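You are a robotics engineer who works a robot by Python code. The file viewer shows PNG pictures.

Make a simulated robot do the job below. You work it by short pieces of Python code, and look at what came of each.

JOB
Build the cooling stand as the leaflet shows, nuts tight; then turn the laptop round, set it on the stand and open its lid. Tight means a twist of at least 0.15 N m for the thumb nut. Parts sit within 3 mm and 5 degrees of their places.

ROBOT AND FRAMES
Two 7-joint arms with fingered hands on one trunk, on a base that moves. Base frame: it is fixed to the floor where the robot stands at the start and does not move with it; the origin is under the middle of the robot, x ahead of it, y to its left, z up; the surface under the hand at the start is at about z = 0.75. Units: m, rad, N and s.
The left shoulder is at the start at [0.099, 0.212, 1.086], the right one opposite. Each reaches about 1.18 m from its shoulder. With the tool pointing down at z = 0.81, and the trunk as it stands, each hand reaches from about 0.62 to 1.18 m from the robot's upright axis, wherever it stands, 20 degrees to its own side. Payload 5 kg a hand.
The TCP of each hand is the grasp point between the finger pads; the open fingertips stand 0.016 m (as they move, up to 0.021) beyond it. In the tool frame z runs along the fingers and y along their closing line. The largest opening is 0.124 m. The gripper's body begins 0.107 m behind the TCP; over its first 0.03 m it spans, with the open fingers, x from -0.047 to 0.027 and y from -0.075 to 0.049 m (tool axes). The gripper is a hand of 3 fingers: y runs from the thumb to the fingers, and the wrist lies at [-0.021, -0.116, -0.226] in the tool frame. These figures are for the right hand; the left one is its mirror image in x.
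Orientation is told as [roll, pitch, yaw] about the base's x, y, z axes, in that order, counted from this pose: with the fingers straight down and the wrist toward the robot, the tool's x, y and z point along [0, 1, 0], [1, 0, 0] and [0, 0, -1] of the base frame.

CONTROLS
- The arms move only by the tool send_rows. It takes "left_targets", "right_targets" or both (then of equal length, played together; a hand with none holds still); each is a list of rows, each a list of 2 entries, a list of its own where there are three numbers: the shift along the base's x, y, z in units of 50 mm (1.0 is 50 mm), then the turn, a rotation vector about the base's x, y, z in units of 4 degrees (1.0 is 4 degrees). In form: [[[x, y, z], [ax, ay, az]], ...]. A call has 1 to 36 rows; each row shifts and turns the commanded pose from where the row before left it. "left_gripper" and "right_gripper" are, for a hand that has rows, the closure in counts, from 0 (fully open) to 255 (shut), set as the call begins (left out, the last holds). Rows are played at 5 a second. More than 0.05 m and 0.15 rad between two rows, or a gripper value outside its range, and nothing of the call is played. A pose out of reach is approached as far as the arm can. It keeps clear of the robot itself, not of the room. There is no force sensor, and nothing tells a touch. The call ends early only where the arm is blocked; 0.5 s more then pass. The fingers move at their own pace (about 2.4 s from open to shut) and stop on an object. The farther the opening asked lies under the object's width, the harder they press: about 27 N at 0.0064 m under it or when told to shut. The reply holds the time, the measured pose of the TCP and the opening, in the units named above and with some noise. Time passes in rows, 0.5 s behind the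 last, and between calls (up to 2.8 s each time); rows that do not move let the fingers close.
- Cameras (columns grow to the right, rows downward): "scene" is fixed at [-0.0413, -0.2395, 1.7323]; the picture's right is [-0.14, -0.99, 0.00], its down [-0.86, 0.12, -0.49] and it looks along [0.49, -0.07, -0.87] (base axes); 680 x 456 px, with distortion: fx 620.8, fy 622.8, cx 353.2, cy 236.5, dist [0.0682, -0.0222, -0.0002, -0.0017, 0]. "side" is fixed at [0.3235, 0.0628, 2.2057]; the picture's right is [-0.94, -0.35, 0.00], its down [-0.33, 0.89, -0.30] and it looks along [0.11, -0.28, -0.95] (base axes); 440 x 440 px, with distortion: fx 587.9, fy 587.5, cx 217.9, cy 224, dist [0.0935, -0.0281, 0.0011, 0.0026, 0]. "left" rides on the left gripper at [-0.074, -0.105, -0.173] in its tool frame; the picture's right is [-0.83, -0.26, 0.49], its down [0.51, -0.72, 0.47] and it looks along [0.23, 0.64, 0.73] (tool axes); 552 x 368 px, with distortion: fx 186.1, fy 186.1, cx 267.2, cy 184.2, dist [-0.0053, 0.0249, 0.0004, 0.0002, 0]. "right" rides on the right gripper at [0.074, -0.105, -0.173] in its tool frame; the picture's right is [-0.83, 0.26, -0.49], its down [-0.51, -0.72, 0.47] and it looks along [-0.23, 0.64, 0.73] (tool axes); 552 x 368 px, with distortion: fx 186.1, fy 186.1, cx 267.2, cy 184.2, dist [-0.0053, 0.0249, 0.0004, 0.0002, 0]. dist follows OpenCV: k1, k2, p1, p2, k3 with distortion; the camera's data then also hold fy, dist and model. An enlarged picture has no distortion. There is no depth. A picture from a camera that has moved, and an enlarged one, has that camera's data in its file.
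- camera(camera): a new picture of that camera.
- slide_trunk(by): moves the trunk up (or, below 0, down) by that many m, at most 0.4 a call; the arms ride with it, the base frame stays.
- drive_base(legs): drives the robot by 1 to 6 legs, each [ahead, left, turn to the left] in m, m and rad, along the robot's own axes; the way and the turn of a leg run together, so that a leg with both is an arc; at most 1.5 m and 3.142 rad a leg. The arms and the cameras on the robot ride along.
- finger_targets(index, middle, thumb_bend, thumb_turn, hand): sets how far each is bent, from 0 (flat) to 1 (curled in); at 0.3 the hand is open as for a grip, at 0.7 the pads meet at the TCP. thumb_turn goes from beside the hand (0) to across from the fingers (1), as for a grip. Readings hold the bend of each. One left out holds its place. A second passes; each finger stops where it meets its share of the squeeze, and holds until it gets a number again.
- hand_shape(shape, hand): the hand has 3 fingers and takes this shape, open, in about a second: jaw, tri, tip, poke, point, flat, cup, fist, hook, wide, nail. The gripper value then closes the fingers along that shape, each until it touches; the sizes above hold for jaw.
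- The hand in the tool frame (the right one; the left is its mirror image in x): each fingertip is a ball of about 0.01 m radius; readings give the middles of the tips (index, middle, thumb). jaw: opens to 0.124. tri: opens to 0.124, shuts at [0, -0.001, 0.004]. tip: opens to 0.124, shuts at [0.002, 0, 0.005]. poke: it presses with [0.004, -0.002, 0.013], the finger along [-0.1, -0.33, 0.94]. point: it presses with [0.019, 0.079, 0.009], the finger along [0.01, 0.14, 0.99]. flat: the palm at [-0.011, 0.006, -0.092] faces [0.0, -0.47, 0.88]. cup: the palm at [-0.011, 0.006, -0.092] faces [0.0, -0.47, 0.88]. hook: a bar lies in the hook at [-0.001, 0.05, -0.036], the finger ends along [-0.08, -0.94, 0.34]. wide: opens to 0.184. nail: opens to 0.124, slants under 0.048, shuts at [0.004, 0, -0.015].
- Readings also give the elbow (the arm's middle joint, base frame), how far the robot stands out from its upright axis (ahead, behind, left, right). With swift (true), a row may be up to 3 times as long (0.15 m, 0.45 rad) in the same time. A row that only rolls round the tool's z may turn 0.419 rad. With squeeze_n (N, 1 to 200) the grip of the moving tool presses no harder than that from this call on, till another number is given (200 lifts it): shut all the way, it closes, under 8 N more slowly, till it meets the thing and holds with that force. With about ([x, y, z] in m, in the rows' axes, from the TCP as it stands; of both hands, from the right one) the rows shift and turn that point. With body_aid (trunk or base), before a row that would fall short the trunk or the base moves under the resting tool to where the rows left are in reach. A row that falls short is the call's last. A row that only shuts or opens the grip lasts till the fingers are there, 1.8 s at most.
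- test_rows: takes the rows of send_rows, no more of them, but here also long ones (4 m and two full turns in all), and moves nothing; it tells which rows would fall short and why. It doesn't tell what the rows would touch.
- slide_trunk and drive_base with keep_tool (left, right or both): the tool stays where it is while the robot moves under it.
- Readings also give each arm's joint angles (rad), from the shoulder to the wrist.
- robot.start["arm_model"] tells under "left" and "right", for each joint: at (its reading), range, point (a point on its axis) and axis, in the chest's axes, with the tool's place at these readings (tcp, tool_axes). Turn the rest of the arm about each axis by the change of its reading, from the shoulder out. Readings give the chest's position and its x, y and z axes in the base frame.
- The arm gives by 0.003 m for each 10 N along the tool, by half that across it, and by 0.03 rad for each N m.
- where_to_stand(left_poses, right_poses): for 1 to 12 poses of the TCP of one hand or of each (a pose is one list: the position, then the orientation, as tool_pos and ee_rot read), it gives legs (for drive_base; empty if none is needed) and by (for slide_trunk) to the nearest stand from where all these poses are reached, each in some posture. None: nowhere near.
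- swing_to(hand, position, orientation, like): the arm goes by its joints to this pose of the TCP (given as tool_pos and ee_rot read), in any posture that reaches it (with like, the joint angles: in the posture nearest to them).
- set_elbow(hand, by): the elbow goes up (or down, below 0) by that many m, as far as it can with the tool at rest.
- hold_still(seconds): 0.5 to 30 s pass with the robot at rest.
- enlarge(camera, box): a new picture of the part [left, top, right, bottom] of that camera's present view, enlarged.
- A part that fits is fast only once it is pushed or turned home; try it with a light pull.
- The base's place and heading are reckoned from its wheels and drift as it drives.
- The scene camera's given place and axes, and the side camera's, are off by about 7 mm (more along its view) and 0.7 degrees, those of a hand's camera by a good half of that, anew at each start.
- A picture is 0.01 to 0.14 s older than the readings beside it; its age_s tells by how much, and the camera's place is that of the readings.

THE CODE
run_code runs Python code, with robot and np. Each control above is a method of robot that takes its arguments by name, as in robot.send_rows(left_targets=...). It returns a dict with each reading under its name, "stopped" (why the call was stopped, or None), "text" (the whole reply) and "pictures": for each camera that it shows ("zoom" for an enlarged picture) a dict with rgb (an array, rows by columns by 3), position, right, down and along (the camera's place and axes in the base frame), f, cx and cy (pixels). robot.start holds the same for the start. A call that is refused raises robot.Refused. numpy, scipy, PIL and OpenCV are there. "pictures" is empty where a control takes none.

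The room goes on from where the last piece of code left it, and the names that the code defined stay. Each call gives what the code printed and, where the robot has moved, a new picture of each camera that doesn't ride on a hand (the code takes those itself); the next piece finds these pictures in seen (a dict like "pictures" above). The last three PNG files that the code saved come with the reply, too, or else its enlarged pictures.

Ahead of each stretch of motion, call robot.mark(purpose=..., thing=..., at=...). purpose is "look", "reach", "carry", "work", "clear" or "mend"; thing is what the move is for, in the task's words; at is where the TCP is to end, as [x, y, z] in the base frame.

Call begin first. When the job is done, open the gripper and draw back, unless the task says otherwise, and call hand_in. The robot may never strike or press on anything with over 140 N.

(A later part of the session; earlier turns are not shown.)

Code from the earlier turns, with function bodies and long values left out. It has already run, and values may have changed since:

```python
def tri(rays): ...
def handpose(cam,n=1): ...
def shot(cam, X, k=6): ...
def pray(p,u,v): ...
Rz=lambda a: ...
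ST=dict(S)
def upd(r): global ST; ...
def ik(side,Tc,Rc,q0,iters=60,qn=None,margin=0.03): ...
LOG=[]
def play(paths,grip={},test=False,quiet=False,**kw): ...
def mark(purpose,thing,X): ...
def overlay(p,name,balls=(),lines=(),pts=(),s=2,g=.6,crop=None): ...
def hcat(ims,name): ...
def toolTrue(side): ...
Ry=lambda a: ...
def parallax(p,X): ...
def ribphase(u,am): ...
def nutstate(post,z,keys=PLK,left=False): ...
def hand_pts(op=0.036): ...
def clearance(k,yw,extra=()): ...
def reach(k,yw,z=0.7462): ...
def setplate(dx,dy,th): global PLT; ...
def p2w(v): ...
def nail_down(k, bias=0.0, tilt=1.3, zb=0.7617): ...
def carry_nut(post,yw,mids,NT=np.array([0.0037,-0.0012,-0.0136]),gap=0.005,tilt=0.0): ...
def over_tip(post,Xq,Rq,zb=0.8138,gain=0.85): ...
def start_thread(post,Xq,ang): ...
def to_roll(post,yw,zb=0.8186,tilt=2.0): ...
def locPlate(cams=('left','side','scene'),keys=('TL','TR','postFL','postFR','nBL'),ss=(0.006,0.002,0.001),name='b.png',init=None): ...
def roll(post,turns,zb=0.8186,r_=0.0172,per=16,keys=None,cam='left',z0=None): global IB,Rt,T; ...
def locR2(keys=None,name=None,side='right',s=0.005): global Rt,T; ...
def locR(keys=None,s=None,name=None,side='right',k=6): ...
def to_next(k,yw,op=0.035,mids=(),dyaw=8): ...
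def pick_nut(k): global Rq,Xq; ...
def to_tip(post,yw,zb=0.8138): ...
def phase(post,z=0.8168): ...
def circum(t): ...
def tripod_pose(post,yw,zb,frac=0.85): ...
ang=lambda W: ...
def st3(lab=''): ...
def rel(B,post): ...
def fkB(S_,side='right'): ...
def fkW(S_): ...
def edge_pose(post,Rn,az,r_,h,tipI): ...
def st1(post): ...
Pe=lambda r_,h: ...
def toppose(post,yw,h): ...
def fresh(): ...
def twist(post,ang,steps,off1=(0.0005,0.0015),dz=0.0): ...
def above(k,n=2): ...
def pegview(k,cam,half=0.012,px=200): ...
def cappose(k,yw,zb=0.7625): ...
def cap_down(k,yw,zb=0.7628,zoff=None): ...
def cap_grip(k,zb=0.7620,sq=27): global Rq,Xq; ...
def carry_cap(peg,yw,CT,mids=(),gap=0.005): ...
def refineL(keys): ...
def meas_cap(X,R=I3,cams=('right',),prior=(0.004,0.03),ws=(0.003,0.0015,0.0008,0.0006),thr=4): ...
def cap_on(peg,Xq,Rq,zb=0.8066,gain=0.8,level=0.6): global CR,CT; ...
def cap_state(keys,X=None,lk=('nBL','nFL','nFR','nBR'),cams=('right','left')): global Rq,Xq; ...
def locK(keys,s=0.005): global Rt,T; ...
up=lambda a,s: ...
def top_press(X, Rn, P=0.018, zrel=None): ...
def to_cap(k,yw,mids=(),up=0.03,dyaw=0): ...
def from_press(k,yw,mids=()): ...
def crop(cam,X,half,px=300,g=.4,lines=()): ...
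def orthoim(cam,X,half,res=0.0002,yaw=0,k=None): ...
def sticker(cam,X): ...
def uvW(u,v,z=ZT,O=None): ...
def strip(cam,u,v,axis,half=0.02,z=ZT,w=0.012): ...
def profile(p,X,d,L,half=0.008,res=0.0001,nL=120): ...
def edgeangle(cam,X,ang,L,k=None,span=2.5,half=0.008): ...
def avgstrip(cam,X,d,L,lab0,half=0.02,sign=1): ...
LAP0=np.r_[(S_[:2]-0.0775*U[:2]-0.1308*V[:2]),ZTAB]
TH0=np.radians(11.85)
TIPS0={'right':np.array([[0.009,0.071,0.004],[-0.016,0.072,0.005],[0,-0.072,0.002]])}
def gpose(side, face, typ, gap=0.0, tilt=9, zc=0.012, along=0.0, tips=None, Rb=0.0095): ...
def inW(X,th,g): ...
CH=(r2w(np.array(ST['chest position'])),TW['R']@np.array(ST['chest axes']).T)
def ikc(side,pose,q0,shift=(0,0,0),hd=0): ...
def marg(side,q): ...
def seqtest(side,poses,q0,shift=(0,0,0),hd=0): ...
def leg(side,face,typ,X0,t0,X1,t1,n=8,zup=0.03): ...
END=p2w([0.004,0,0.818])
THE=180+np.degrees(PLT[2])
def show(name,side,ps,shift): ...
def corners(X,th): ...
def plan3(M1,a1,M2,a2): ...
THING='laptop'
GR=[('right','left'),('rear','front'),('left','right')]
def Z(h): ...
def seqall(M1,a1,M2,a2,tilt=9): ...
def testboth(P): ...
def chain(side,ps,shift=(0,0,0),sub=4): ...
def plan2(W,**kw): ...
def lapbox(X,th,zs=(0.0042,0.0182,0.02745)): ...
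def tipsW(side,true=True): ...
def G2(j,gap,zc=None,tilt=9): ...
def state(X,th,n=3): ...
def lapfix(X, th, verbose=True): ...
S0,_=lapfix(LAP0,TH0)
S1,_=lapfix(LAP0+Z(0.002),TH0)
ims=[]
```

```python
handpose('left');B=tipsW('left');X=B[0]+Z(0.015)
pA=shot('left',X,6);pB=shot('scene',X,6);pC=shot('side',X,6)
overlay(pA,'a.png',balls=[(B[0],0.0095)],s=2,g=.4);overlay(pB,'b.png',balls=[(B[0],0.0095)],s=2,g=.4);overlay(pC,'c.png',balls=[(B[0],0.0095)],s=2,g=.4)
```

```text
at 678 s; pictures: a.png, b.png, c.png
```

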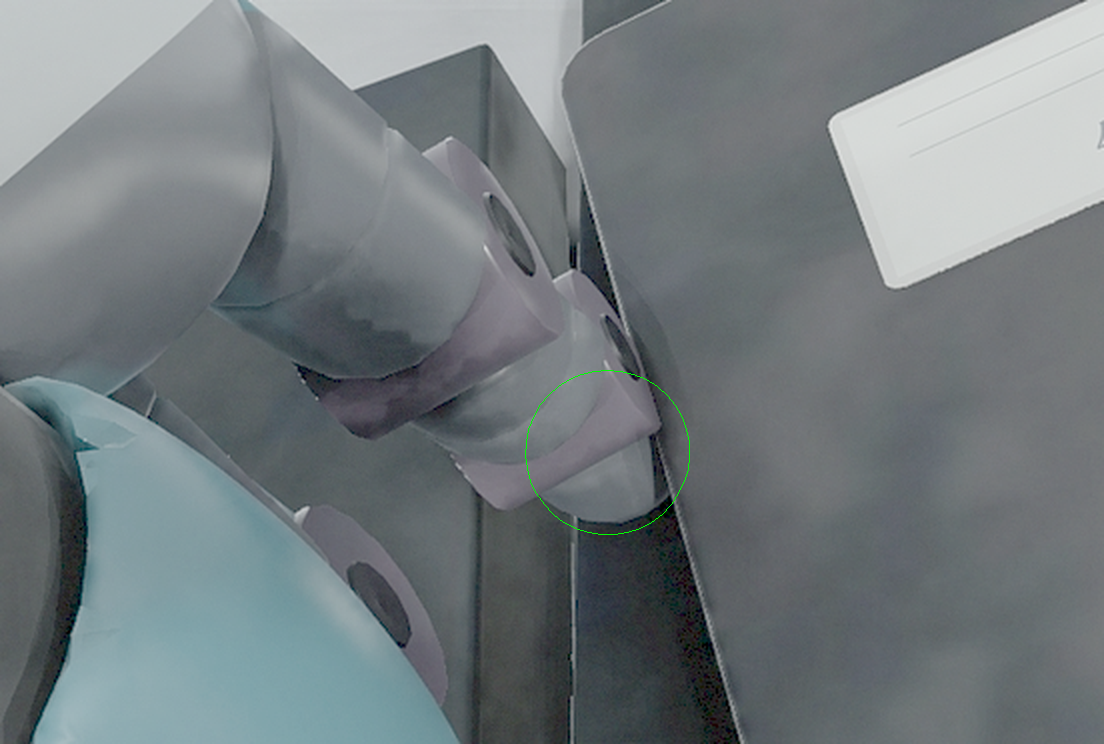

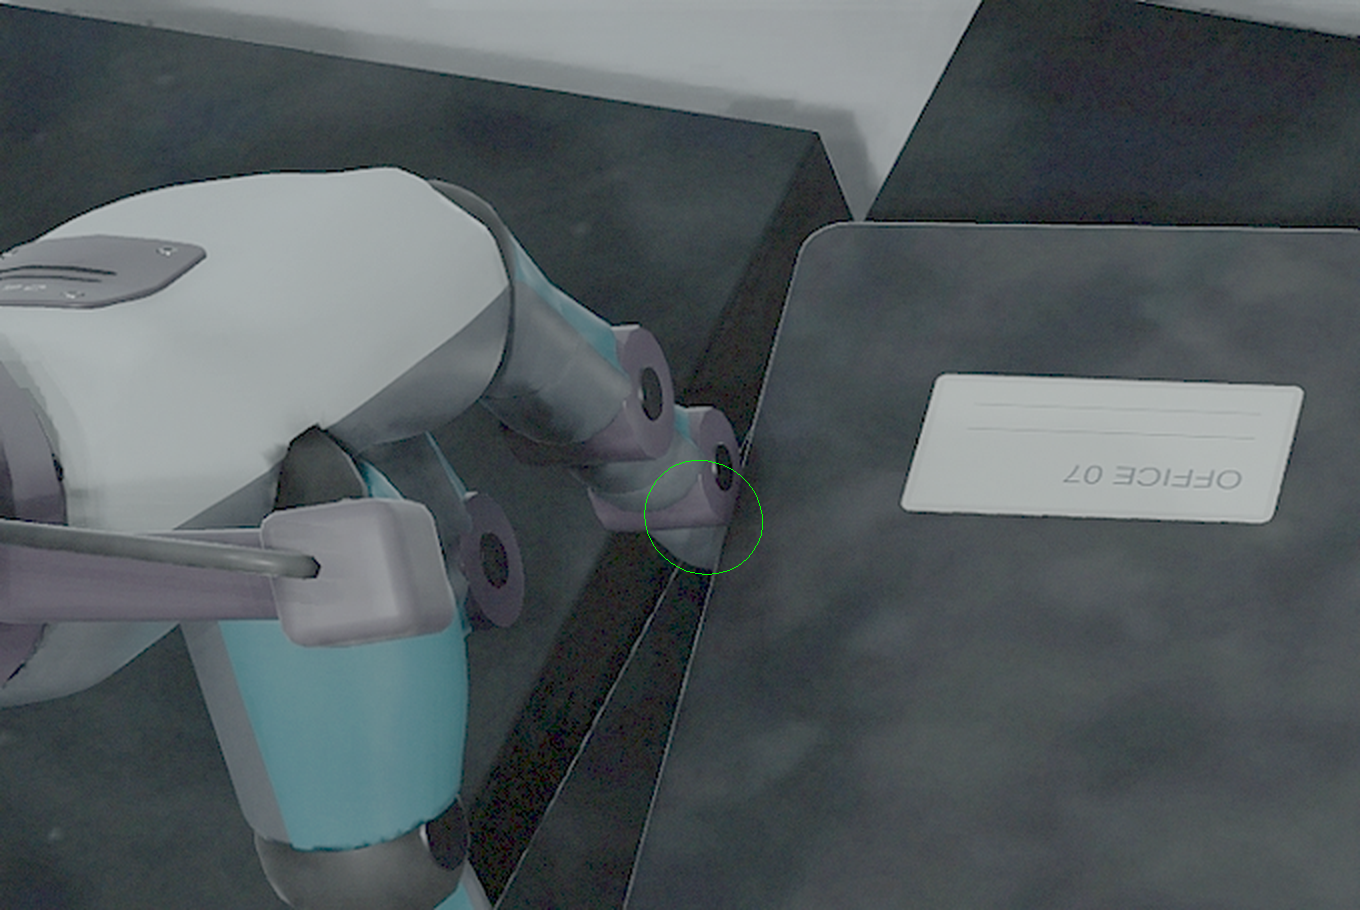

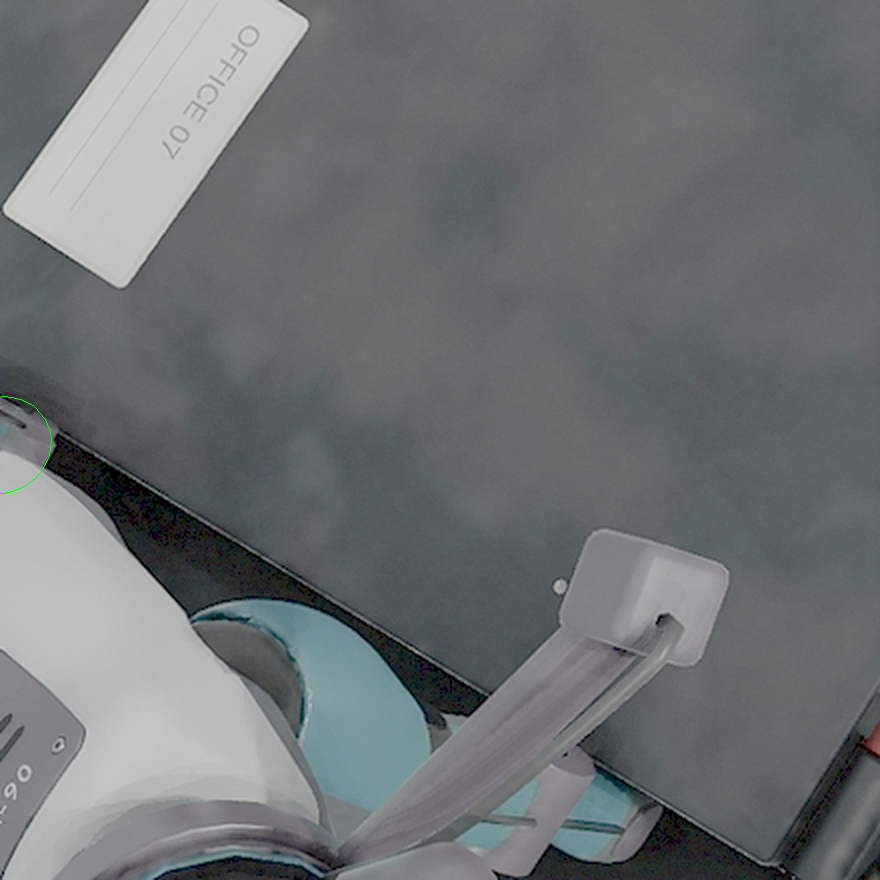

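```python
T_,R_=toolTrue('left')
for nm,a,b in (('PIP',(511,234),(650,394)),('DIP',(621,347),(722,467))):
    X,e=tri([pray(pA,a[0]/2-.25,a[1]/2-.25),pray(pB,b[0]/2-.25,b[1]/2-.25)])
    print(nm,'lap',((X-LAP0)@Rz(TH0)*1000).round(1),'tool',((X-T_)@R_*1000).round(1),np.round(e,4))
print('tip',((B[0]-LAP0)@Rz(TH0)*1000).round(1),ST['left_fingertips'][0])
```

```text
PIP lap [ 54.8 192.   65.2] tool [-22.1  54.3 -42.1] [0.0004 0.0004]
DIP lap [ 66.8 191.6  34.8] tool [-18.6  65.7 -11.7] [0.0004 0.0004]
tip [ 70.6 200.5  17.4] [-0.0074, 0.0696, 0.0043]
at 678 s; pictures: none, as the robot has not moved
```

```python
def seq2(M1,a1,M2,a2,tilt):
    P=seqall(M1,a1,M2,a2,tilt)
    return {s:p[2:] for s,p in P.items()}
for tilt in (22,27):
    P=seq2([0.14,0.375,0.7458],45,[0.13,0.395,0.7458],138,tilt)
    print(tilt,testboth(P)['text'][:600])
    for s in P:
        print(s,['%.0f:%.2f/%d'%((e*1000,)+marg(s,q)) for e,q in chain(s,P[s])])
```

```text
22 left hand would fall short: row 13, 14 (row 13: the arm is stretched; short by 0.021 m and 0.122 rad; another posture of the arm reaches the last pose; with body_aid the robot looks for a place from which the rows are in reach)
left fingertips at the last pose, as now bent (base frame): [[0.546, -0.028, 0.882], [0.482, 0.039, 0.943], [0.41, 0.016, 0.883]]
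right fingertips at the last pose, as now bent (base frame): [[0.403, -0.429, 0.882], [0.316, -0.447, 0.944], [0.274, -0.382, 0.884]]
right ['0:0.66/2', '0:0.58/2', '0:0.46/2', '0:0.30/2', '0:0.36/2', '0:0.14/6', '0:0.30/6', '0:0.46/2', '0:0.57/2', '0:0.55/2', '0:0.31/2', '0:0.36/2', '0:0.11/6', '0:0.32/2', '0:0.34/6', '0:0.31/4', '0:0.46/4', '0:0.42/4']
left ['0:1.16/4', '0:0.98/4', '0:0.73/4', '0:0.53/4', '0:0.45/4', '0:0.35/4', '0:0.33/4', '0:0.98/6', '0:1.08/4', '0:0.77/4', '0:0.55/4', '0:0.47/4', '46:0.03/4', '47:0.03/4', '106:0.03/4', '226:0.03/4', '335:0.03/4', '347:0.03/4']
27 left hand would fall short: row 6, 7, 13, 14, 15 (row 6: the arm is stretched; short by 0.006 m and 0.035 rad; another posture of the arm reaches the last pose; with body_aid the robot looks for a place from which the rows are in reach)
left fingertips at the last pose, as now bent (base frame): [[0.546, -0.028, 0.882], [0.484, 0.044, 0.939], [0.41, 0.016, 0.883]]
right fingertips at the last pose, as now bent (base frame): [[0.404, -0.429, 0.882], [0.314, -0.452, 0.94], [0.274, -0.382, 0.885]]
right ['0:0.66/2', '0:0.55/2', '0:0.42/2', '7:0.12/4', '2:0.03/4', '308:0.03/2', '287:0.03/2', '234:0.03/2', '174:0.03/2', '94:0.03/4', '8:0.03/4', '16:0.03/4', '339:0.03/2', '314:0.03/2', '359:0.03/2', '362:0.03/4', '293:0.03/4', '302:0.03/4']
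left ['0:1.13/4', '0:1.00/4', '0:0.74/4', '0:0.54/4', '0:0.46/4', '15:0.07/4', '16:0.07/4', '54:0.03/4', '133:0.03/4', '218:0.03/4', '303:0.03/4', '323:0.03/4', '45:0.03/4', '45:0.03/4', '94:0.03/4', '216:0.03/4', '328:0.03/4', '341:0.03/4']
at 678 s; pictures: scene, side
```

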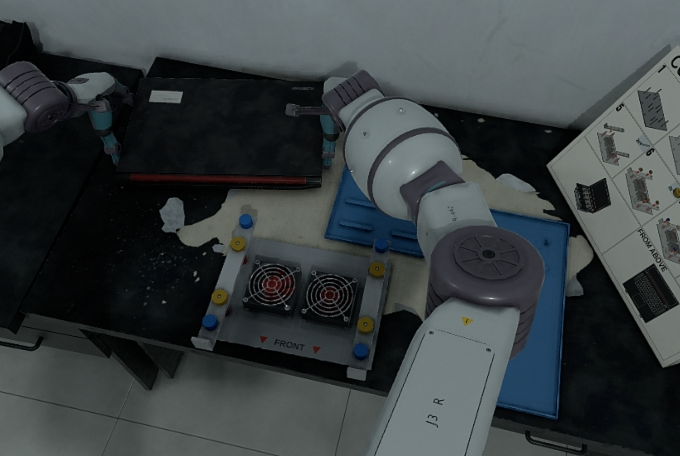

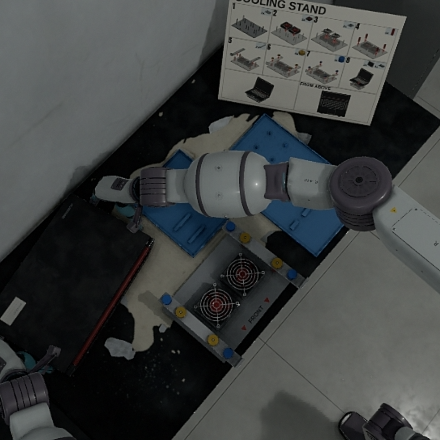

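```python
def ikt(side,pose,q0,dz=0.0,sh=(0,0,0)):
    f=-dz/0.2;c=CH[0]+[0.04*f,0,-0.19*f]+np.array(sh);Rw=Ry(np.radians(13.3*f))@CH[1]
    return ik(side,Rw.T@(pose[0]-c),Rw.T@pose[1],q0)
QS={'right':{0:[1.5,0.1,-1.25,0.75,1.15,-0.75,0.1],1:[1.35,0.0,-1.48,1.42,0.32,-1.8,2.2]},'left':{0:[0.75,1.2,-0.83,1.97,0.38,-1.22,1.8],1:[1.28,0.69,-0.79,0.84,1.6,-1.09,-0.88]}}
def key(M1,a1,M2,a2,tilt,dz,sh=(0,0,0)):
    out=[]
    for (j,X,a,k) in ((0,M1,a1,0),(1,M1,a1,1),(1,M2,a2,0),(2,M2,a2,1),(2,END,THE,0)):
        for s in('right','left'):
            p=inW(np.r_[X[:2],X[2] if len(X)>2 else 0.7458]+Z(0.015),np.radians(a),G2(j,0.0,tilt=tilt)[s])
            q0=QS[s][k] if a!=THE else ([1.34,1.17,-1.38,2.11,0.58,-0.94,1.3] if s=='right' else [0.88,0.82,-0.84,2.16,0.41,-1.34,1.15])
            q,e=ikt(s,p,q0,dz,sh);out.append((s[0]+str(j)+'es'[k],e,)+marg(s,q))
    return out
def pk(o): return ' '.join('%s %s'%(n,('E%.0f'%(e*1000) if e>0.001 else '%.2f/%d'%(m,i))) for n,e,m,i in o)
for tilt in (22,26):
  for dz in (0,-0.08):
    for M1_,a1,M2_,a2 in (([0.14,0.375],45,[0.13,0.395],138),([0.115,0.375],45,[0.095,0.39],140),([0.115,0.375],45,[0.095,0.39],146),([0.115,0.375],50,[0.095,0.39],146)):
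        print(tilt,dz,M1_,a1,M2_,a2,pk(key(M1_,a1,M2_,a2,tilt,dz)))
```

```text
22 0 [0.14, 0.375] 45 [0.13, 0.395] 138 r0e 0.33/2 l0e 0.51/4 r1s 0.21/6 l1s 0.34/4 r1e 0.33/2 l1e 0.53/4 r2s 0.19/6 l2s E50 r2e 0.45/4 l2e 0.36/4
22 0 [0.115, 0.375] 45 [0.095, 0.39] 140 r0e 0.43/2 l0e 0.46/4 r1s 0.16/6 l1s 0.60/4 r1e 0.41/2 l1e 0.44/4 r2s 0.24/6 l2s E2 r2e 0.45/4 l2e 0.36/4
22 0 [0.115, 0.375] 45 [0.095, 0.39] 146 r0e 0.43/2 l0e 0.46/4 r1s 0.16/6 l1s 0.60/4 r1e 0.31/2 l1e 0.40/4 r2s 0.25/6 l2s 0.55/4 r2e 0.45/4 l2e 0.36/4
22 0 [0.115, 0.375] 50 [0.095, 0.39] 146 r0e 0.29/2 l0e 0.41/4 r1s 0.24/6 l1s 0.73/4 r1e 0.31/2 l1e 0.40/4 r2s 0.25/6 l2s 0.55/4 r2e 0.45/4 l2e 0.36/4
22 -0.08 [0.14, 0.375] 45 [0.13, 0.395] 138 r0e 0.47/2 l0e 0.37/4 r1s 0.07/6 l1s 0.65/6 r1e 0.44/2 l1e 0.39/4 r2s 0.03/6 l2s E6 r2e 0.33/4 l2e 0.24/4
22 -0.08 [0.115, 0.375] 45 [0.095, 0.39] 140 r0e 0.53/2 l0e 0.33/4 r1s 0.03/6 l1s 0.67/6 r1e 0.49/2 l1e 0.30/4 r2s 0.03/6 l2s 0.65/6 r2e 0.33/4 l2e 0.24/4
22 -0.08 [0.115, 0.375] 45 [0.095, 0.39] 146 r0e 0.53/2 l0e 0.33/4 r1s 0.03/6 l1s 0.67/6 r1e 0.41/2 l1e 0.27/4 r2s 0.12/6 l2s 0.74/6 r2e 0.33/4 l2e 0.24/4
22 -0.08 [0.115, 0.375] 50 [0.095, 0.39] 146 r0e 0.45/2 l0e 0.28/4 r1s 0.10/6 l1s 0.74/6 r1e 0.41/2 l1e 0.27/4 r2s 0.12/6 l2s 0.74/6 r2e 0.33/4 l2e 0.24/4
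26 0 [0.14, 0.375] 45 [0.13, 0.395] 138 r0e 0.18/4 l0e 0.51/4 r1s 0.26/6 l1s E15 r1e 0.30/2 l1e 0.53/4 r2s 0.28/6 l2s E66 r2e 0.47/4 l2e 0.37/4
26 0 [0.115, 0.375] 45 [0.095, 0.39] 140 r0e 0.41/2 l0e 0.47/4 r1s 0.25/6 l1s 0.44/4 r1e 0.39/2 l1e 0.44/4 r2s 0.30/6 l2s E23 r2e 0.47/4 l2e 0.37/4
26 0 [0.115, 0.375] 45 [0.095, 0.39] 146 r0e 0.41/2 l0e 0.47/4 r1s 0.25/6 l1s 0.44/4 r1e 0.26/2 l1e 0.40/4 r2s 0.32/6 l2s 0.37/4 r2e 0.47/4 l2e 0.37/4
26 0 [0.115, 0.375] 50 [0.095, 0.39] 146 r0e E71 l0e 0.41/4 r1s 0.29/6 l1s 0.62/4 r1e 0.26/2 l1e 0.40/4 r2s 0.32/6 l2s 0.37/4 r2e 0.47/4 l2e 0.37/4
26 -0.08 [0.14, 0.375] 45 [0.13, 0.395] 138 r0e 0.45/2 l0e 0.38/4 r1s 0.10/6 l1s 0.59/6 r1e 0.42/2 l1e 0.39/4 r2s 0.07/6 l2s E27 r2e 0.35/4 l2e 0.25/4
26 -0.08 [0.115, 0.375] 45 [0.095, 0.39] 140 r0e 0.52/2 l0e 0.33/4 r1s 0.06/6 l1s 0.62/6 r1e 0.48/2 l1e 0.30/4 r2s 0.21/6 l2s 0.54/4 r2e 0.35/4 l2e 0.25/4
26 -0.08 [0.115, 0.375] 45 [0.095, 0.39] 146 r0e 0.52/2 l0e 0.33/4 r1s 0.06/6 l1s 0.62/6 r1e 0.40/2 l1e 0.26/4 r2s 0.16/6 l2s 0.68/6 r2e 0.35/4 l2e 0.25/4
26 -0.08 [0.115, 0.375] 50 [0.095, 0.39] 146 r0e 0.42/2 l0e 0.28/4 r1s 0.14/6 l1s 0.68/6 r1e 0.40/2 l1e 0.26/4 r2s 0.16/6 l2s 0.68/6 r2e 0.35/4 l2e 0.25/4
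at 678 s; pictures: none, as the robot has not moved
```

```python
TI=23;ZC=0.0112
mark('mend',THING,inW(LAP0,TH0,G2(0,-0.004,tilt=TI)['right'])[0])
W={s:[inW(LAP0+Z(0.003),TH0,G2(0,-0.007)[s])+(0.002,),inW(LAP0+Z(0.001),TH0,G2(0,0.004)[s])+(0.002,),inW(LAP0+Z(0.0005),TH0,G2(0,0.005,tilt=TI)[s])] for s in('right','left')}
r=play(plan2(W,v=0.03,w=0.4),quiet=True)
state(LAP0,TH0,1)
S1,an=lapfix(LAP0,TH0)
```

```text
r tips [[66.7, -204.7, 8.6], [-70.9, -200.6, 12.4]] defl [ 0.4 -3.7 -2.8] [-0.31 -0.26  1.04] [0.33, 1.0, 0.31, 0.95] [[12.0, 65.6, 6.0], [11.2, -72.1, 2.5]]
l tips [[72.4, 211.1, 11.0], [-73.6, 200.8, 13.3]] defl [-0.1  6.  -2.6] [ 0.56 -0.85 -1.27] [0.31, 1.0, 0.3, 0.96] [[-8.9, 72.0, 3.0], [-13.9, -74.3, 1.9]]
scene ang 10.41 [31.1 63. ]
side ang 10.31 [31.1 63. ]
sticker [363.8 381.4 773.1] off [ 0.1  0.  -0.1]
at 680 s; pictures: scene, side, 3681_zoom.png, 3682_zoom.png
```

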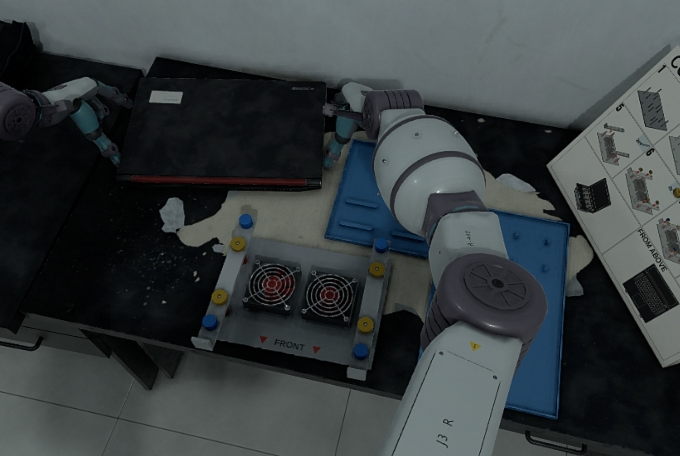

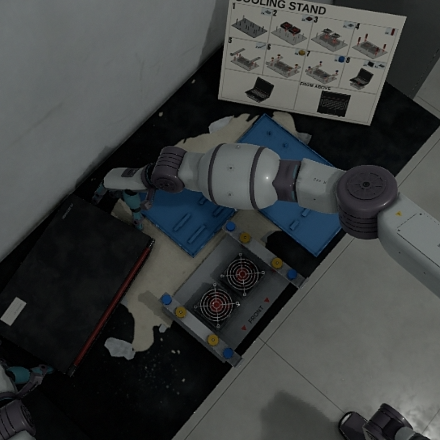

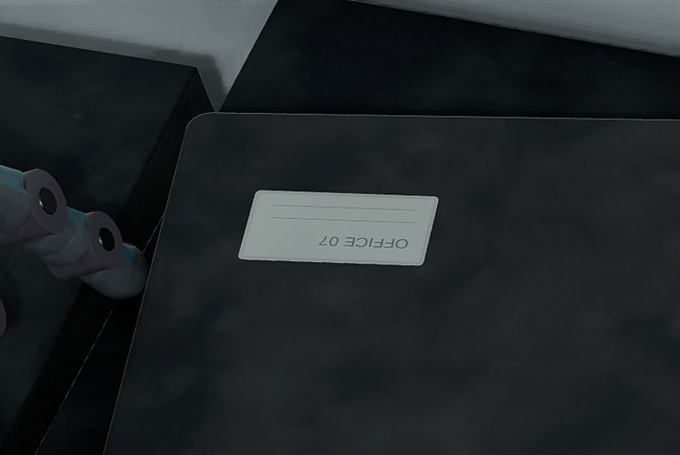

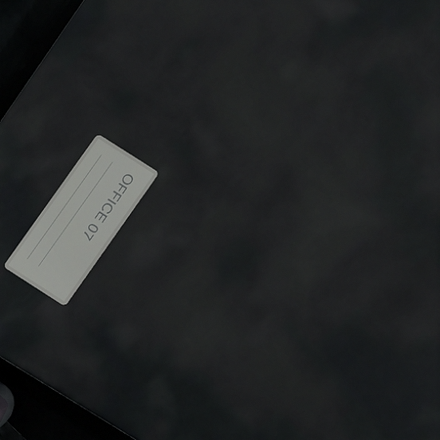

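```python
seenS=set()
for c_,S_ in LOG:
    for s in('right','left'):
        k=(s,S_[s+'_shape'],round(S_[s+'_grip_width']/0.03))
        if k not in seenS:
            seenS.add(k);print(k,S_['time_s'],S_[s+'_grip_width'],S_[s+'_bend'],(np.array(S_[s+'_fingertips'])*1000).round(0).tolist())
for s in('right','left'): handpose(s,1)
ims=[]
for s in('right','left'):
    B=tipsW(s);ims.append(crop('scene',B[2]+Z(0.005),0.04,px=300,lines=lapbox(LAP0,TH0)))
ims.append(crop('scene',tipsW('left')[0]+Z(0.005),0.04,px=300,lines=lapbox(LAP0,TH0)))
hcat(ims,'a.png')
for s,n in (('right','b.png'),('left','c.png')):
    B=tipsW(s);T_,R_=toolTrue(s);B0=T_+TIPS0[s]@R_.T
    p=shot(s,T_,1.5);overlay(p,n,lines=lapbox(LAP0,TH0),balls=[(b,0.01) for b in B0[[0,2]]],pts=B[[0,2]],s=2,g=.45)
```

```text
('right', 'jaw', 3) 10.4 0.0985 [0.38, 0.39, 0.39, 0.98] [[8.0, 59.0, 5.0], [-16.0, 57.0, 5.0], [-1.0, -60.0, 4.0]]
('left', 'jaw', 4) 10.4 0.1238 [0.3, 0.3, 0.3, 0.97] [[-9.0, 72.0, 4.0], [16.0, 72.0, 4.0], [-0.0, -72.0, 2.0]]
('right', 'jaw', 2) 16.8 0.0738 [0.46, 0.46, 0.46, 0.99] [[9.0, 47.0, 5.0], [-15.0, 47.0, 5.0], [0.0, -49.0, 3.0]]
('right', 'jaw', 1) 62.4 0.0326 [0.6, 0.6, 0.6, 1.0] [[10.0, 26.0, 5.0], [-15.0, 27.0, 5.0], [0.0, -26.0, 3.0]]
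('right', 'jaw', 0) 65.6 0.0064 [0.68, 0.7, 0.67, 1.0] [[8.0, 13.0, 6.0], [-16.0, 10.0, 5.0], [0.0, -14.0, 4.0]]
('right', 'nail', 1) 168.5 0.0359 [0.7, 0.93, 0.5, 1.0] [[3.0, 28.0, -16.0], [-12.0, -3.0, -56.0], [3.0, -29.0, -17.0]]
('right', 'point', 0) 194.6 0.0001 [0.27, 1.0, 1.0, 0.87] [[20.0, 79.0, -1.0], [-14.0, -9.0, -69.0], [23.0, 38.0, -32.0]]
('right', 'point', 4) 209.3 0.1189 [0.3, 1.0, 1.0, 0.87] [[19.0, 74.0, 1.0], [-14.0, -9.0, -69.0], [23.0, 38.0, -32.0]]
('right', 'tip', 1) 252.8 0.0353 [0.57, 0.93, 0.59, 1.0] [[1.0, 28.0, 5.0], [-12.0, -4.0, -57.0], [0.0, -29.0, 4.0]]
('right', 'tip', 0) 263.0 0.0136 [0.69, 1.0, 0.64, 1.0] [[2.0, 12.0, 3.0], [-12.0, -3.0, -72.0], [-3.0, -18.0, 3.0]]
('right', 'nail', 4) 300.4 0.1178 [0.32, 0.93, 0.3, 0.97] [[1.0, 66.0, 5.0], [-13.0, -4.0, -57.0], [-0.0, -72.0, 2.0]]
('right', 'tip', 2) 336.0 0.07 [0.4, 0.93, 0.51, 1.0] [[0.0, 55.0, 4.0], [-13.0, -4.0, -57.0], [0.0, -30.0, 2.0]]
('right', 'tri', 2) 483.9 0.0579 [0.33, 0.66, 0.52, 1.0] [[12.0, 64.0, 6.0], [-13.0, 15.0, 5.0], [0.0, -33.0, 4.0]]
('right', 'tri', 0) 490.3 0.0 [0.66, 0.71, 0.7, 1.0] [[12.0, 15.0, 6.0], [-11.0, 6.0, 5.0], [-0.0, -8.0, 4.0]]
('right', 'fingers', 0) 493.8 0.0021 [0.72, 0.73, 0.7, 1.0] [[8.0, 4.0, 2.0], [-15.0, 2.0, -1.0], [-1.0, -12.0, 4.0]]
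('right', 'fingers', 1) 506.6 0.0291 [0.67, 0.7, 0.7, 1.0] [[8.0, 15.0, 5.0], [-15.0, 12.0, 0.0], [-0.0, -29.0, 6.0]]
('right', 'fingers', 4) 671.4 0.1296 [0.3, 1.0, 0.3, 0.97] [[9.0, 70.0, 4.0], [-15.0, -8.0, -70.0], [0.0, -73.0, 2.0]]
('left', 'fingers', 4) 671.4 0.1286 [0.3, 1.0, 0.3, 0.97] [[-9.0, 72.0, 4.0], [14.0, -9.0, -70.0], [-0.0, -72.0, 2.0]]
at 680 s; pictures: a.png, b.png, c.png
```

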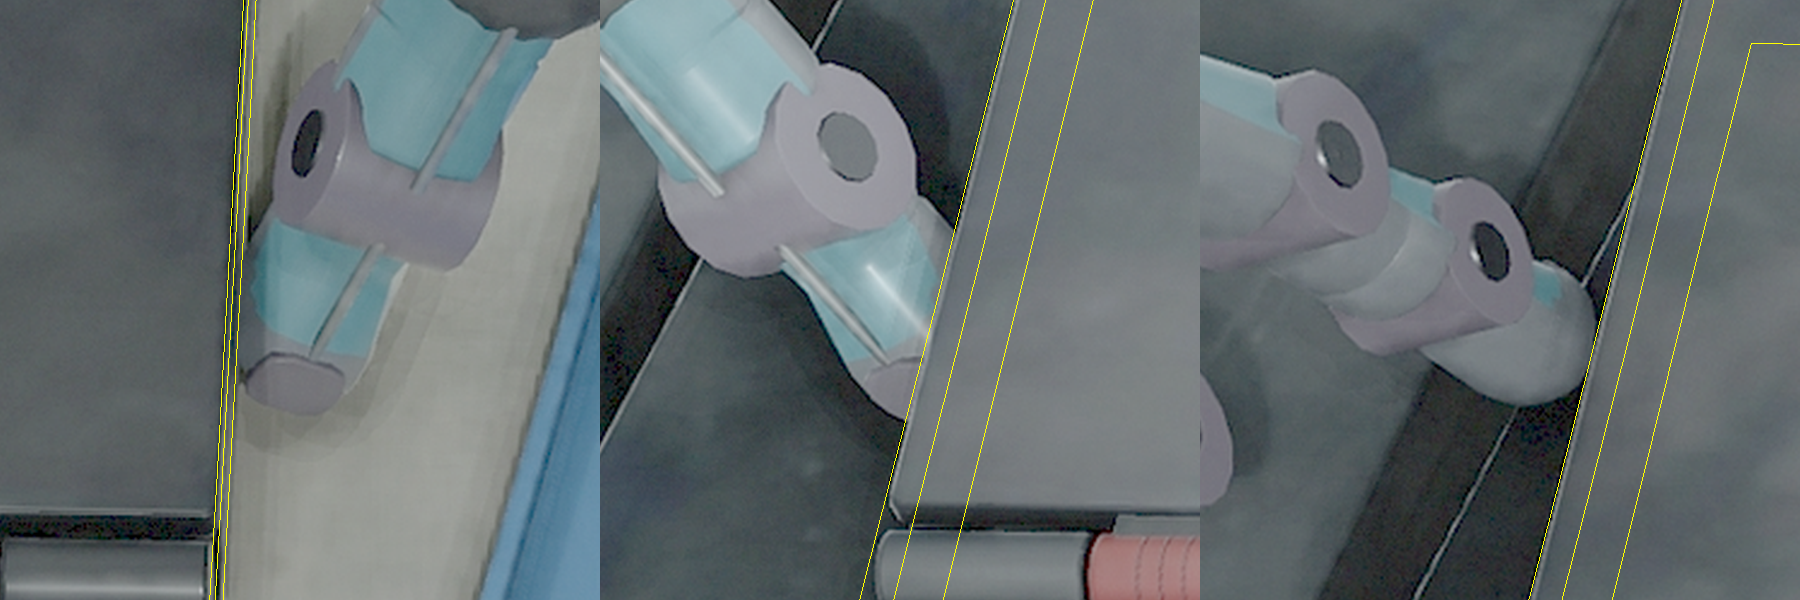

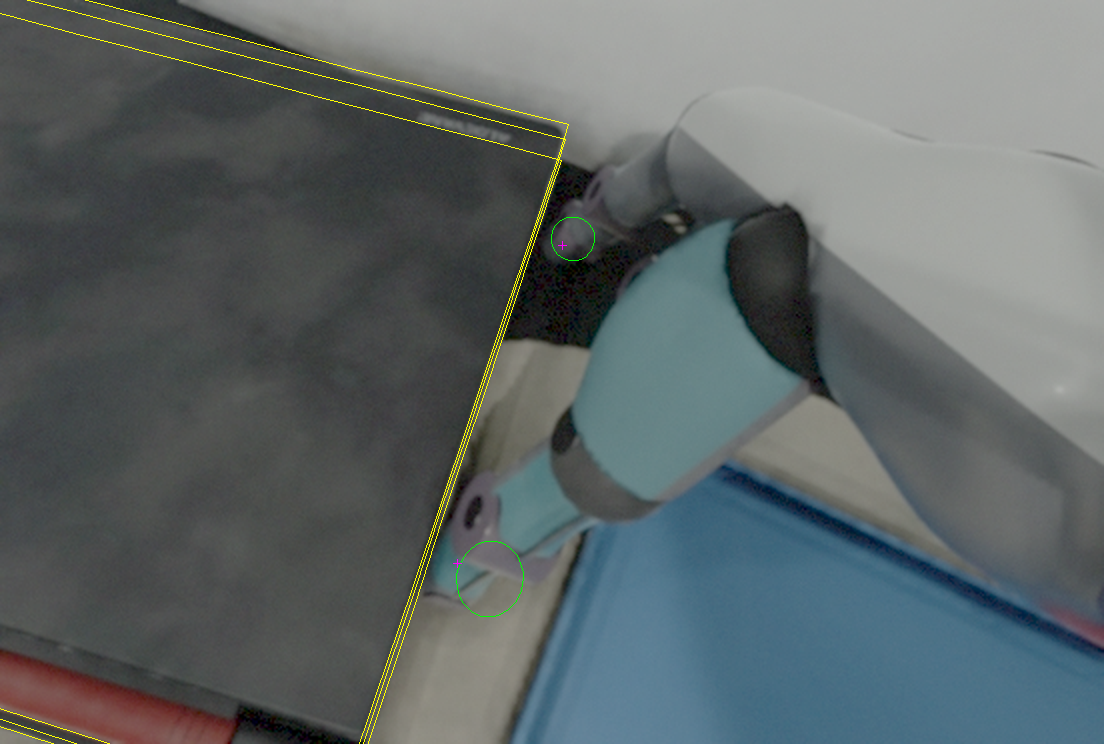

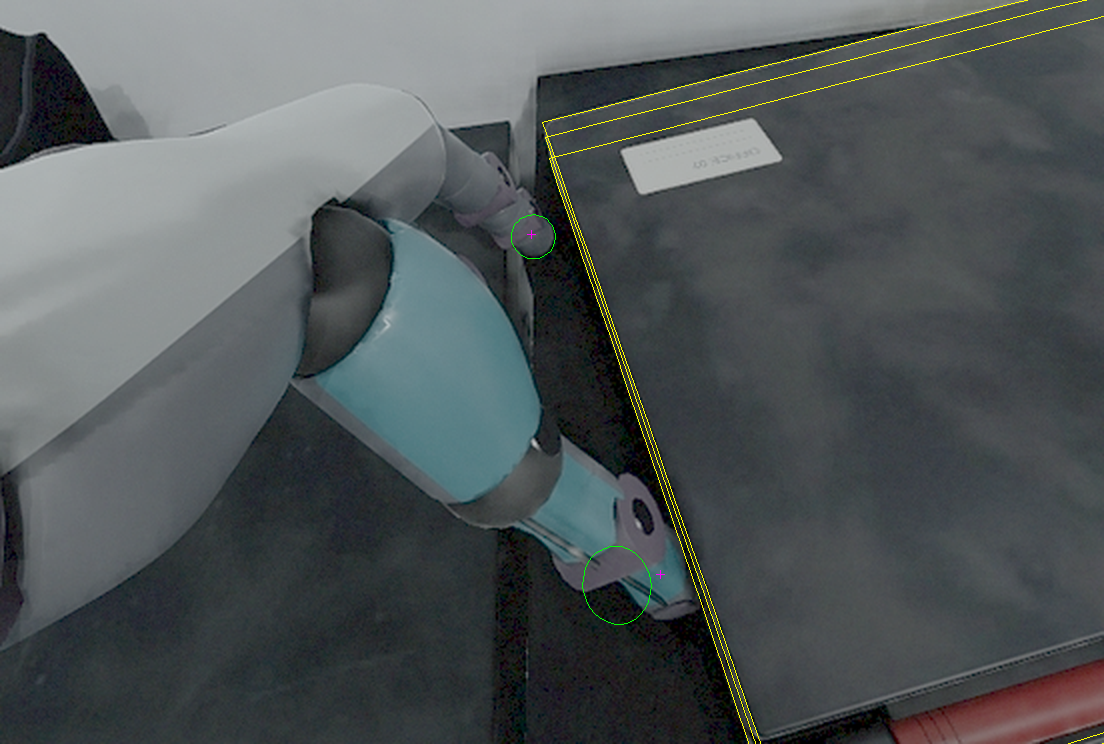

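```python
TT={'right':np.array([[0.001,0.070,0.004],[-0.013,-0.004,-0.057],[0,-0.072,0.002]]),'left':np.array([[-0.001,0.070,0.004],[0.013,-0.004,-0.057],[0,-0.072,0.002]])}
TI=27
def G2(j,gap,zc=None,tilt=None,yb=0.0,along=(0,0)):
    out={}
    for i,s in enumerate(('right','left')):
        tl=TI if tilt is None else (tilt if np.isscalar(tilt) else tilt[i])
        X,R=gpose(s,GR[j][i],'index',gap=gap,zc=ZC if zc is None else zc,tilt=tl,tips=TT[s],along=along[i])
        out[s]=(X,Rz(np.radians(yb if s=='right' else -yb))@R)
    return out
W={s:[inW(LAP0+Z(0.001),TH0,G2(0,0.012)[s])] for s in('right','left')}
r=play(plan2(W,v=0.03,w=0.4),quiet=True)
state(LAP0,TH0,1)
try:
    upd(robot.hand_shape(shape='tip',hand='both'))
except robot.Refused as e:
    print('refused',e)
    upd(robot.hand_shape(shape='tip',hand='left'));upd(robot.hand_shape(shape='tip',hand='right'))
state(LAP0,TH0,1)
S1,an=lapfix(LAP0,TH0)
```

```text
r tips [[74.5, -208.6, 14.3], [-70.3, -201.3, 15.6]] defl [ 0.2 -2.3 -2.6] [-0.37 -0.49  0.68] [0.29, 1.0, 0.33, 0.94] [[8.1, 73.4, 3.0], [16.3, -71.4, 2.8]]
l tips [[70.8, 207.7, 13.2], [-73.4, 200.5, 17.4]] defl [-0.7  2.3 -3.1] [ 0.32 -0.58 -0.96] [0.3, 1.0, 0.3, 0.94] [[-8.3, 70.6, 3.9], [-18.5, -73.4, 1.1]]
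refused no such shape or hand
r tips [[68.5, -211.9, 9.4], [-71.7, -210.4, 10.9]] defl [ 0.3  2.1 -1.5] [-0.17 -0.05 -0.05] [0.32, 0.93, 0.3, 0.97] [[-0.4, 67.2, 4.8], [0.6, -73.0, 2.0]]
l tips [[70.5, 215.1, 11.1], [-73.0, 214.0, 9.8]] defl [-1.2  1.  -1.6] [-0.08  0.04 -0.01] [0.3, 0.93, 0.34, 0.97] [[-0.3, 70.7, 3.1], [0.3, -72.8, 2.8]]
scene ang 10.40 [31.1 63. ]
side ang 10.32 [31.1 63. ]
sticker [363.8 381.4 773.1] off [ 0.1  0.  -0.1]
at 683 s; pictures: scene, side, 3698_zoom.png, 3699_zoom.png
```

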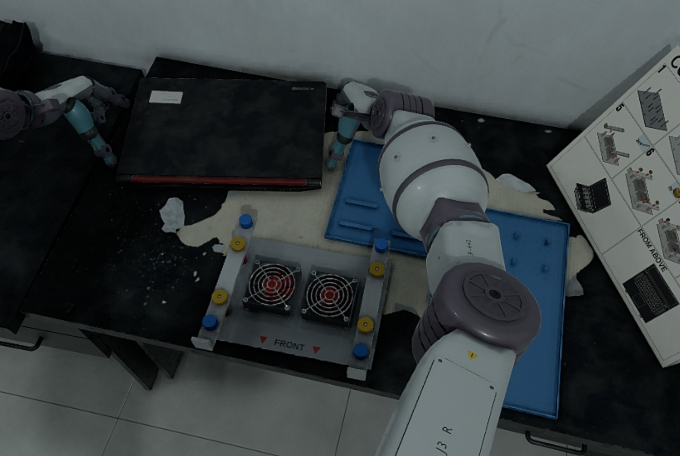

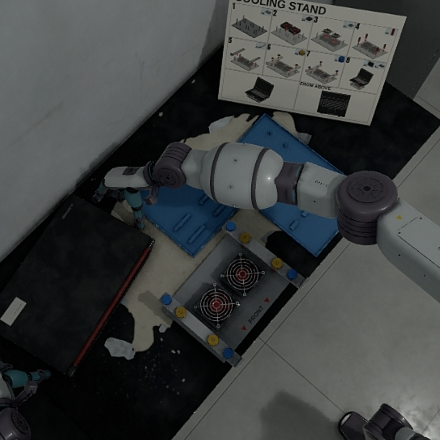

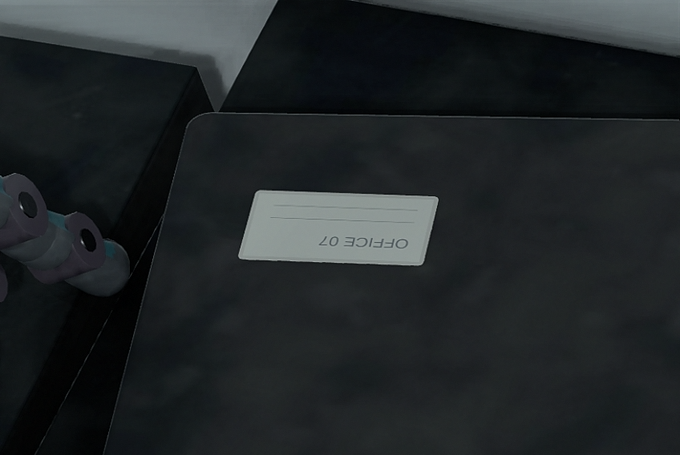

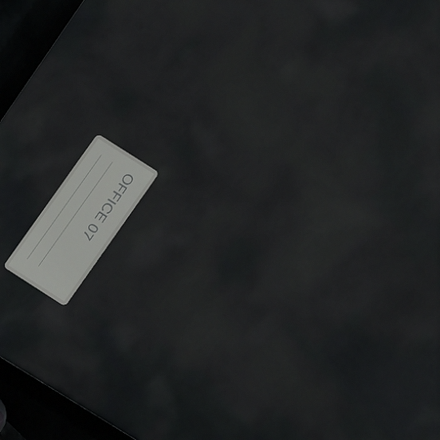

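```python
ZC=0.0122
mark('reach',THING,inW(LAP0,TH0,G2(0,-0.01)['right'])[0])
W={s:[inW(LAP0,TH0,G2(0,0.0)[s])+(0.002,),inW(LAP0-Z(0.002),TH0,G2(0,-0.010)[s])] for s in('right','left')}
r=play(plan2(W,v=0.025,w=0.4),quiet=True)
state(LAP0,TH0,1)
for s in('right','left'): handpose(s,1)
ims=[]
for s in('right','left'):
    B=tipsW(s);ims.append(crop('scene',B[2]+Z(0.005),0.04,px=300,lines=lapbox(LAP0,TH0)))
ims.append(crop('scene',tipsW('left')[0]+Z(0.005),0.04,px=300,lines=lapbox(LAP0,TH0)))
hcat(ims,'a.png')
ims=[]
for s in('right','left'):
    B=tipsW(s);ims+= [crop(s,B[2],0.04,px=230),crop(s,B[0],0.04,px=230)]
hcat(ims,'b.png')
```

```text
r tips [[72.6, -198.9, 13.0], [-72.0, -199.6, 11.2]] defl [-0.6 -5.1  2. ] [-0.45  0.51  0.06] [0.31, 0.93, 0.33, 0.99] [[-0.8, 72.2, 1.5], [-3.7, -72.4, 2.0]]
l tips [[70.8, 199.1, 12.2], [-72.9, 201.4, 12.5]] defl [-2.7  6.4  2.4] [ 0.21  0.6  -0.47] [0.3, 0.93, 0.37, 0.99] [[0.8, 72.6, 2.7], [3.3, -71.1, 1.2]]
at 686 s; pictures: scene, side, a.png, b.png
```

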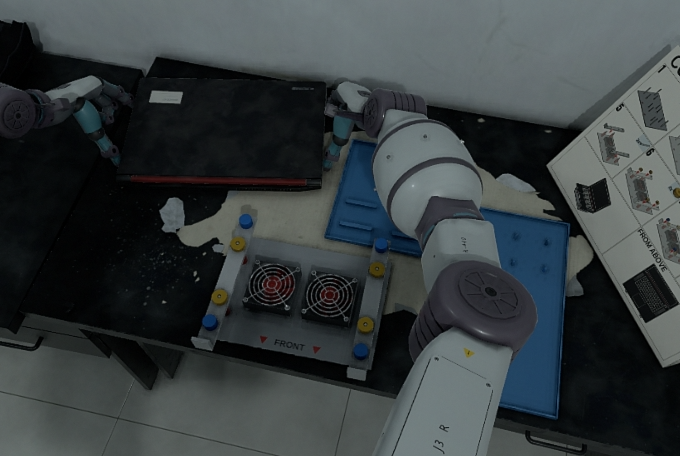

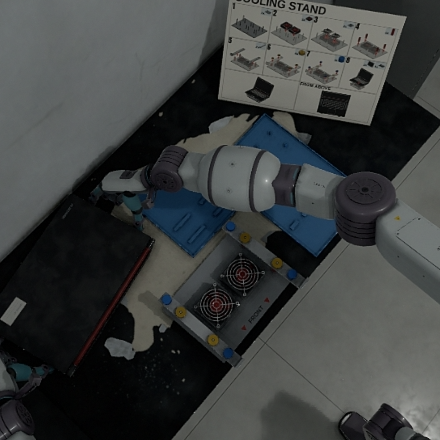

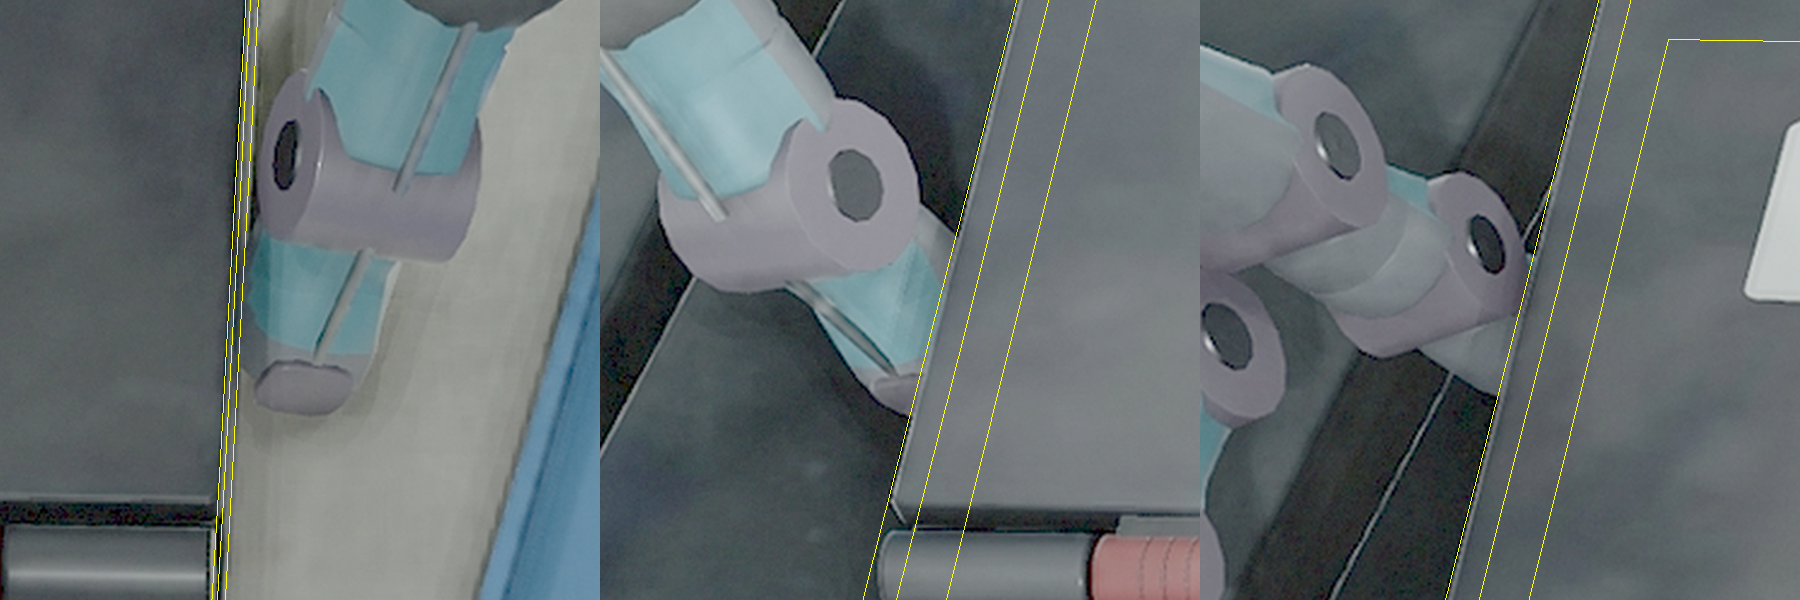

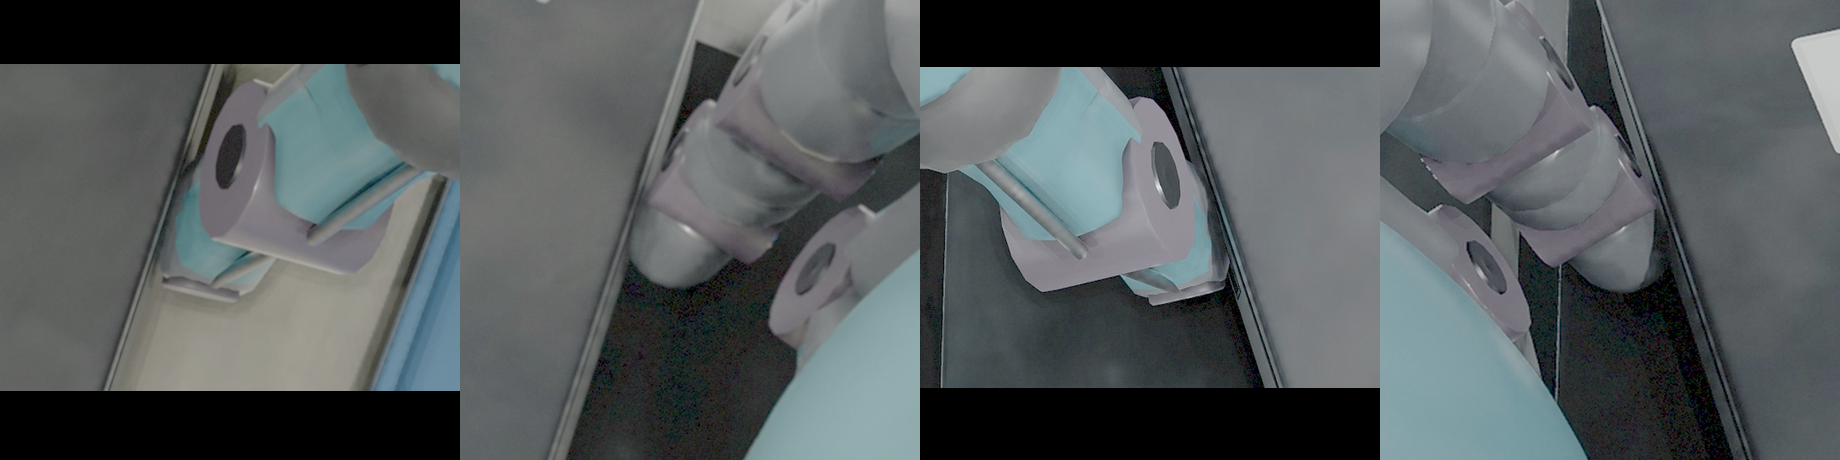

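```python
GAP=-0.012
mark('carry',THING,inW(np.array([0.115,0.375,0.7458]),np.radians(45),G2(0,GAP)['right'])[0])
W={s:[inW(LAP0-Z(0.001),TH0,G2(0,GAP)[s])+(0.001,),inW(LAP0+Z(0.013),TH0,G2(0,GAP)[s])] for s in('right','left')}
r=play(plan2(W,v=0.025,w=0.4),quiet=True)
state(LAP0,TH0,1)
S1,an=lapfix(LAP0+Z(0.008),TH0);print((S1-S0)*1000)
ims=[]
for s in('right','left'):
    B=tipsW(s);ims.append(crop('scene',B[2]+Z(0.005),0.04,px=300,lines=lapbox(LAP0,TH0)))
ims.append(crop('scene',tipsW('left')[0]+Z(0.005),0.04,px=300,lines=lapbox(LAP0,TH0)))
hcat(ims,'a.png')
```

```text
r tips [[61.7, -198.7, 16.8], [-65.2, -200.6, 18.7]] defl [ 0.9 -8.9 -5.2] [-0.82  0.5  -0.89] [0.36, 0.93, 0.38, 1.0] [[0.0, 59.8, 6.4], [-4.0, -67.0, 2.2]]
l tips [[61.0, 198.5, 16.4], [-68.9, 200.5, 19.4]] defl [ 0.4  9.1 -6.4] [ 0.66 -0.   -0.04] [0.36, 0.93, 0.38, 1.0] [[0.4, 59.6, 5.8], [1.7, -70.2, 0.5]]
scene ang 10.39 [30.8 62.4]
side ang 10.26 [30.9 62.7]
sticker [363.8 381.4 773.2] off [ 0.2  0.  -8. ]
[0.0344 0.0758 0.0933]
at 689 s; pictures: scene, side, a.png
```

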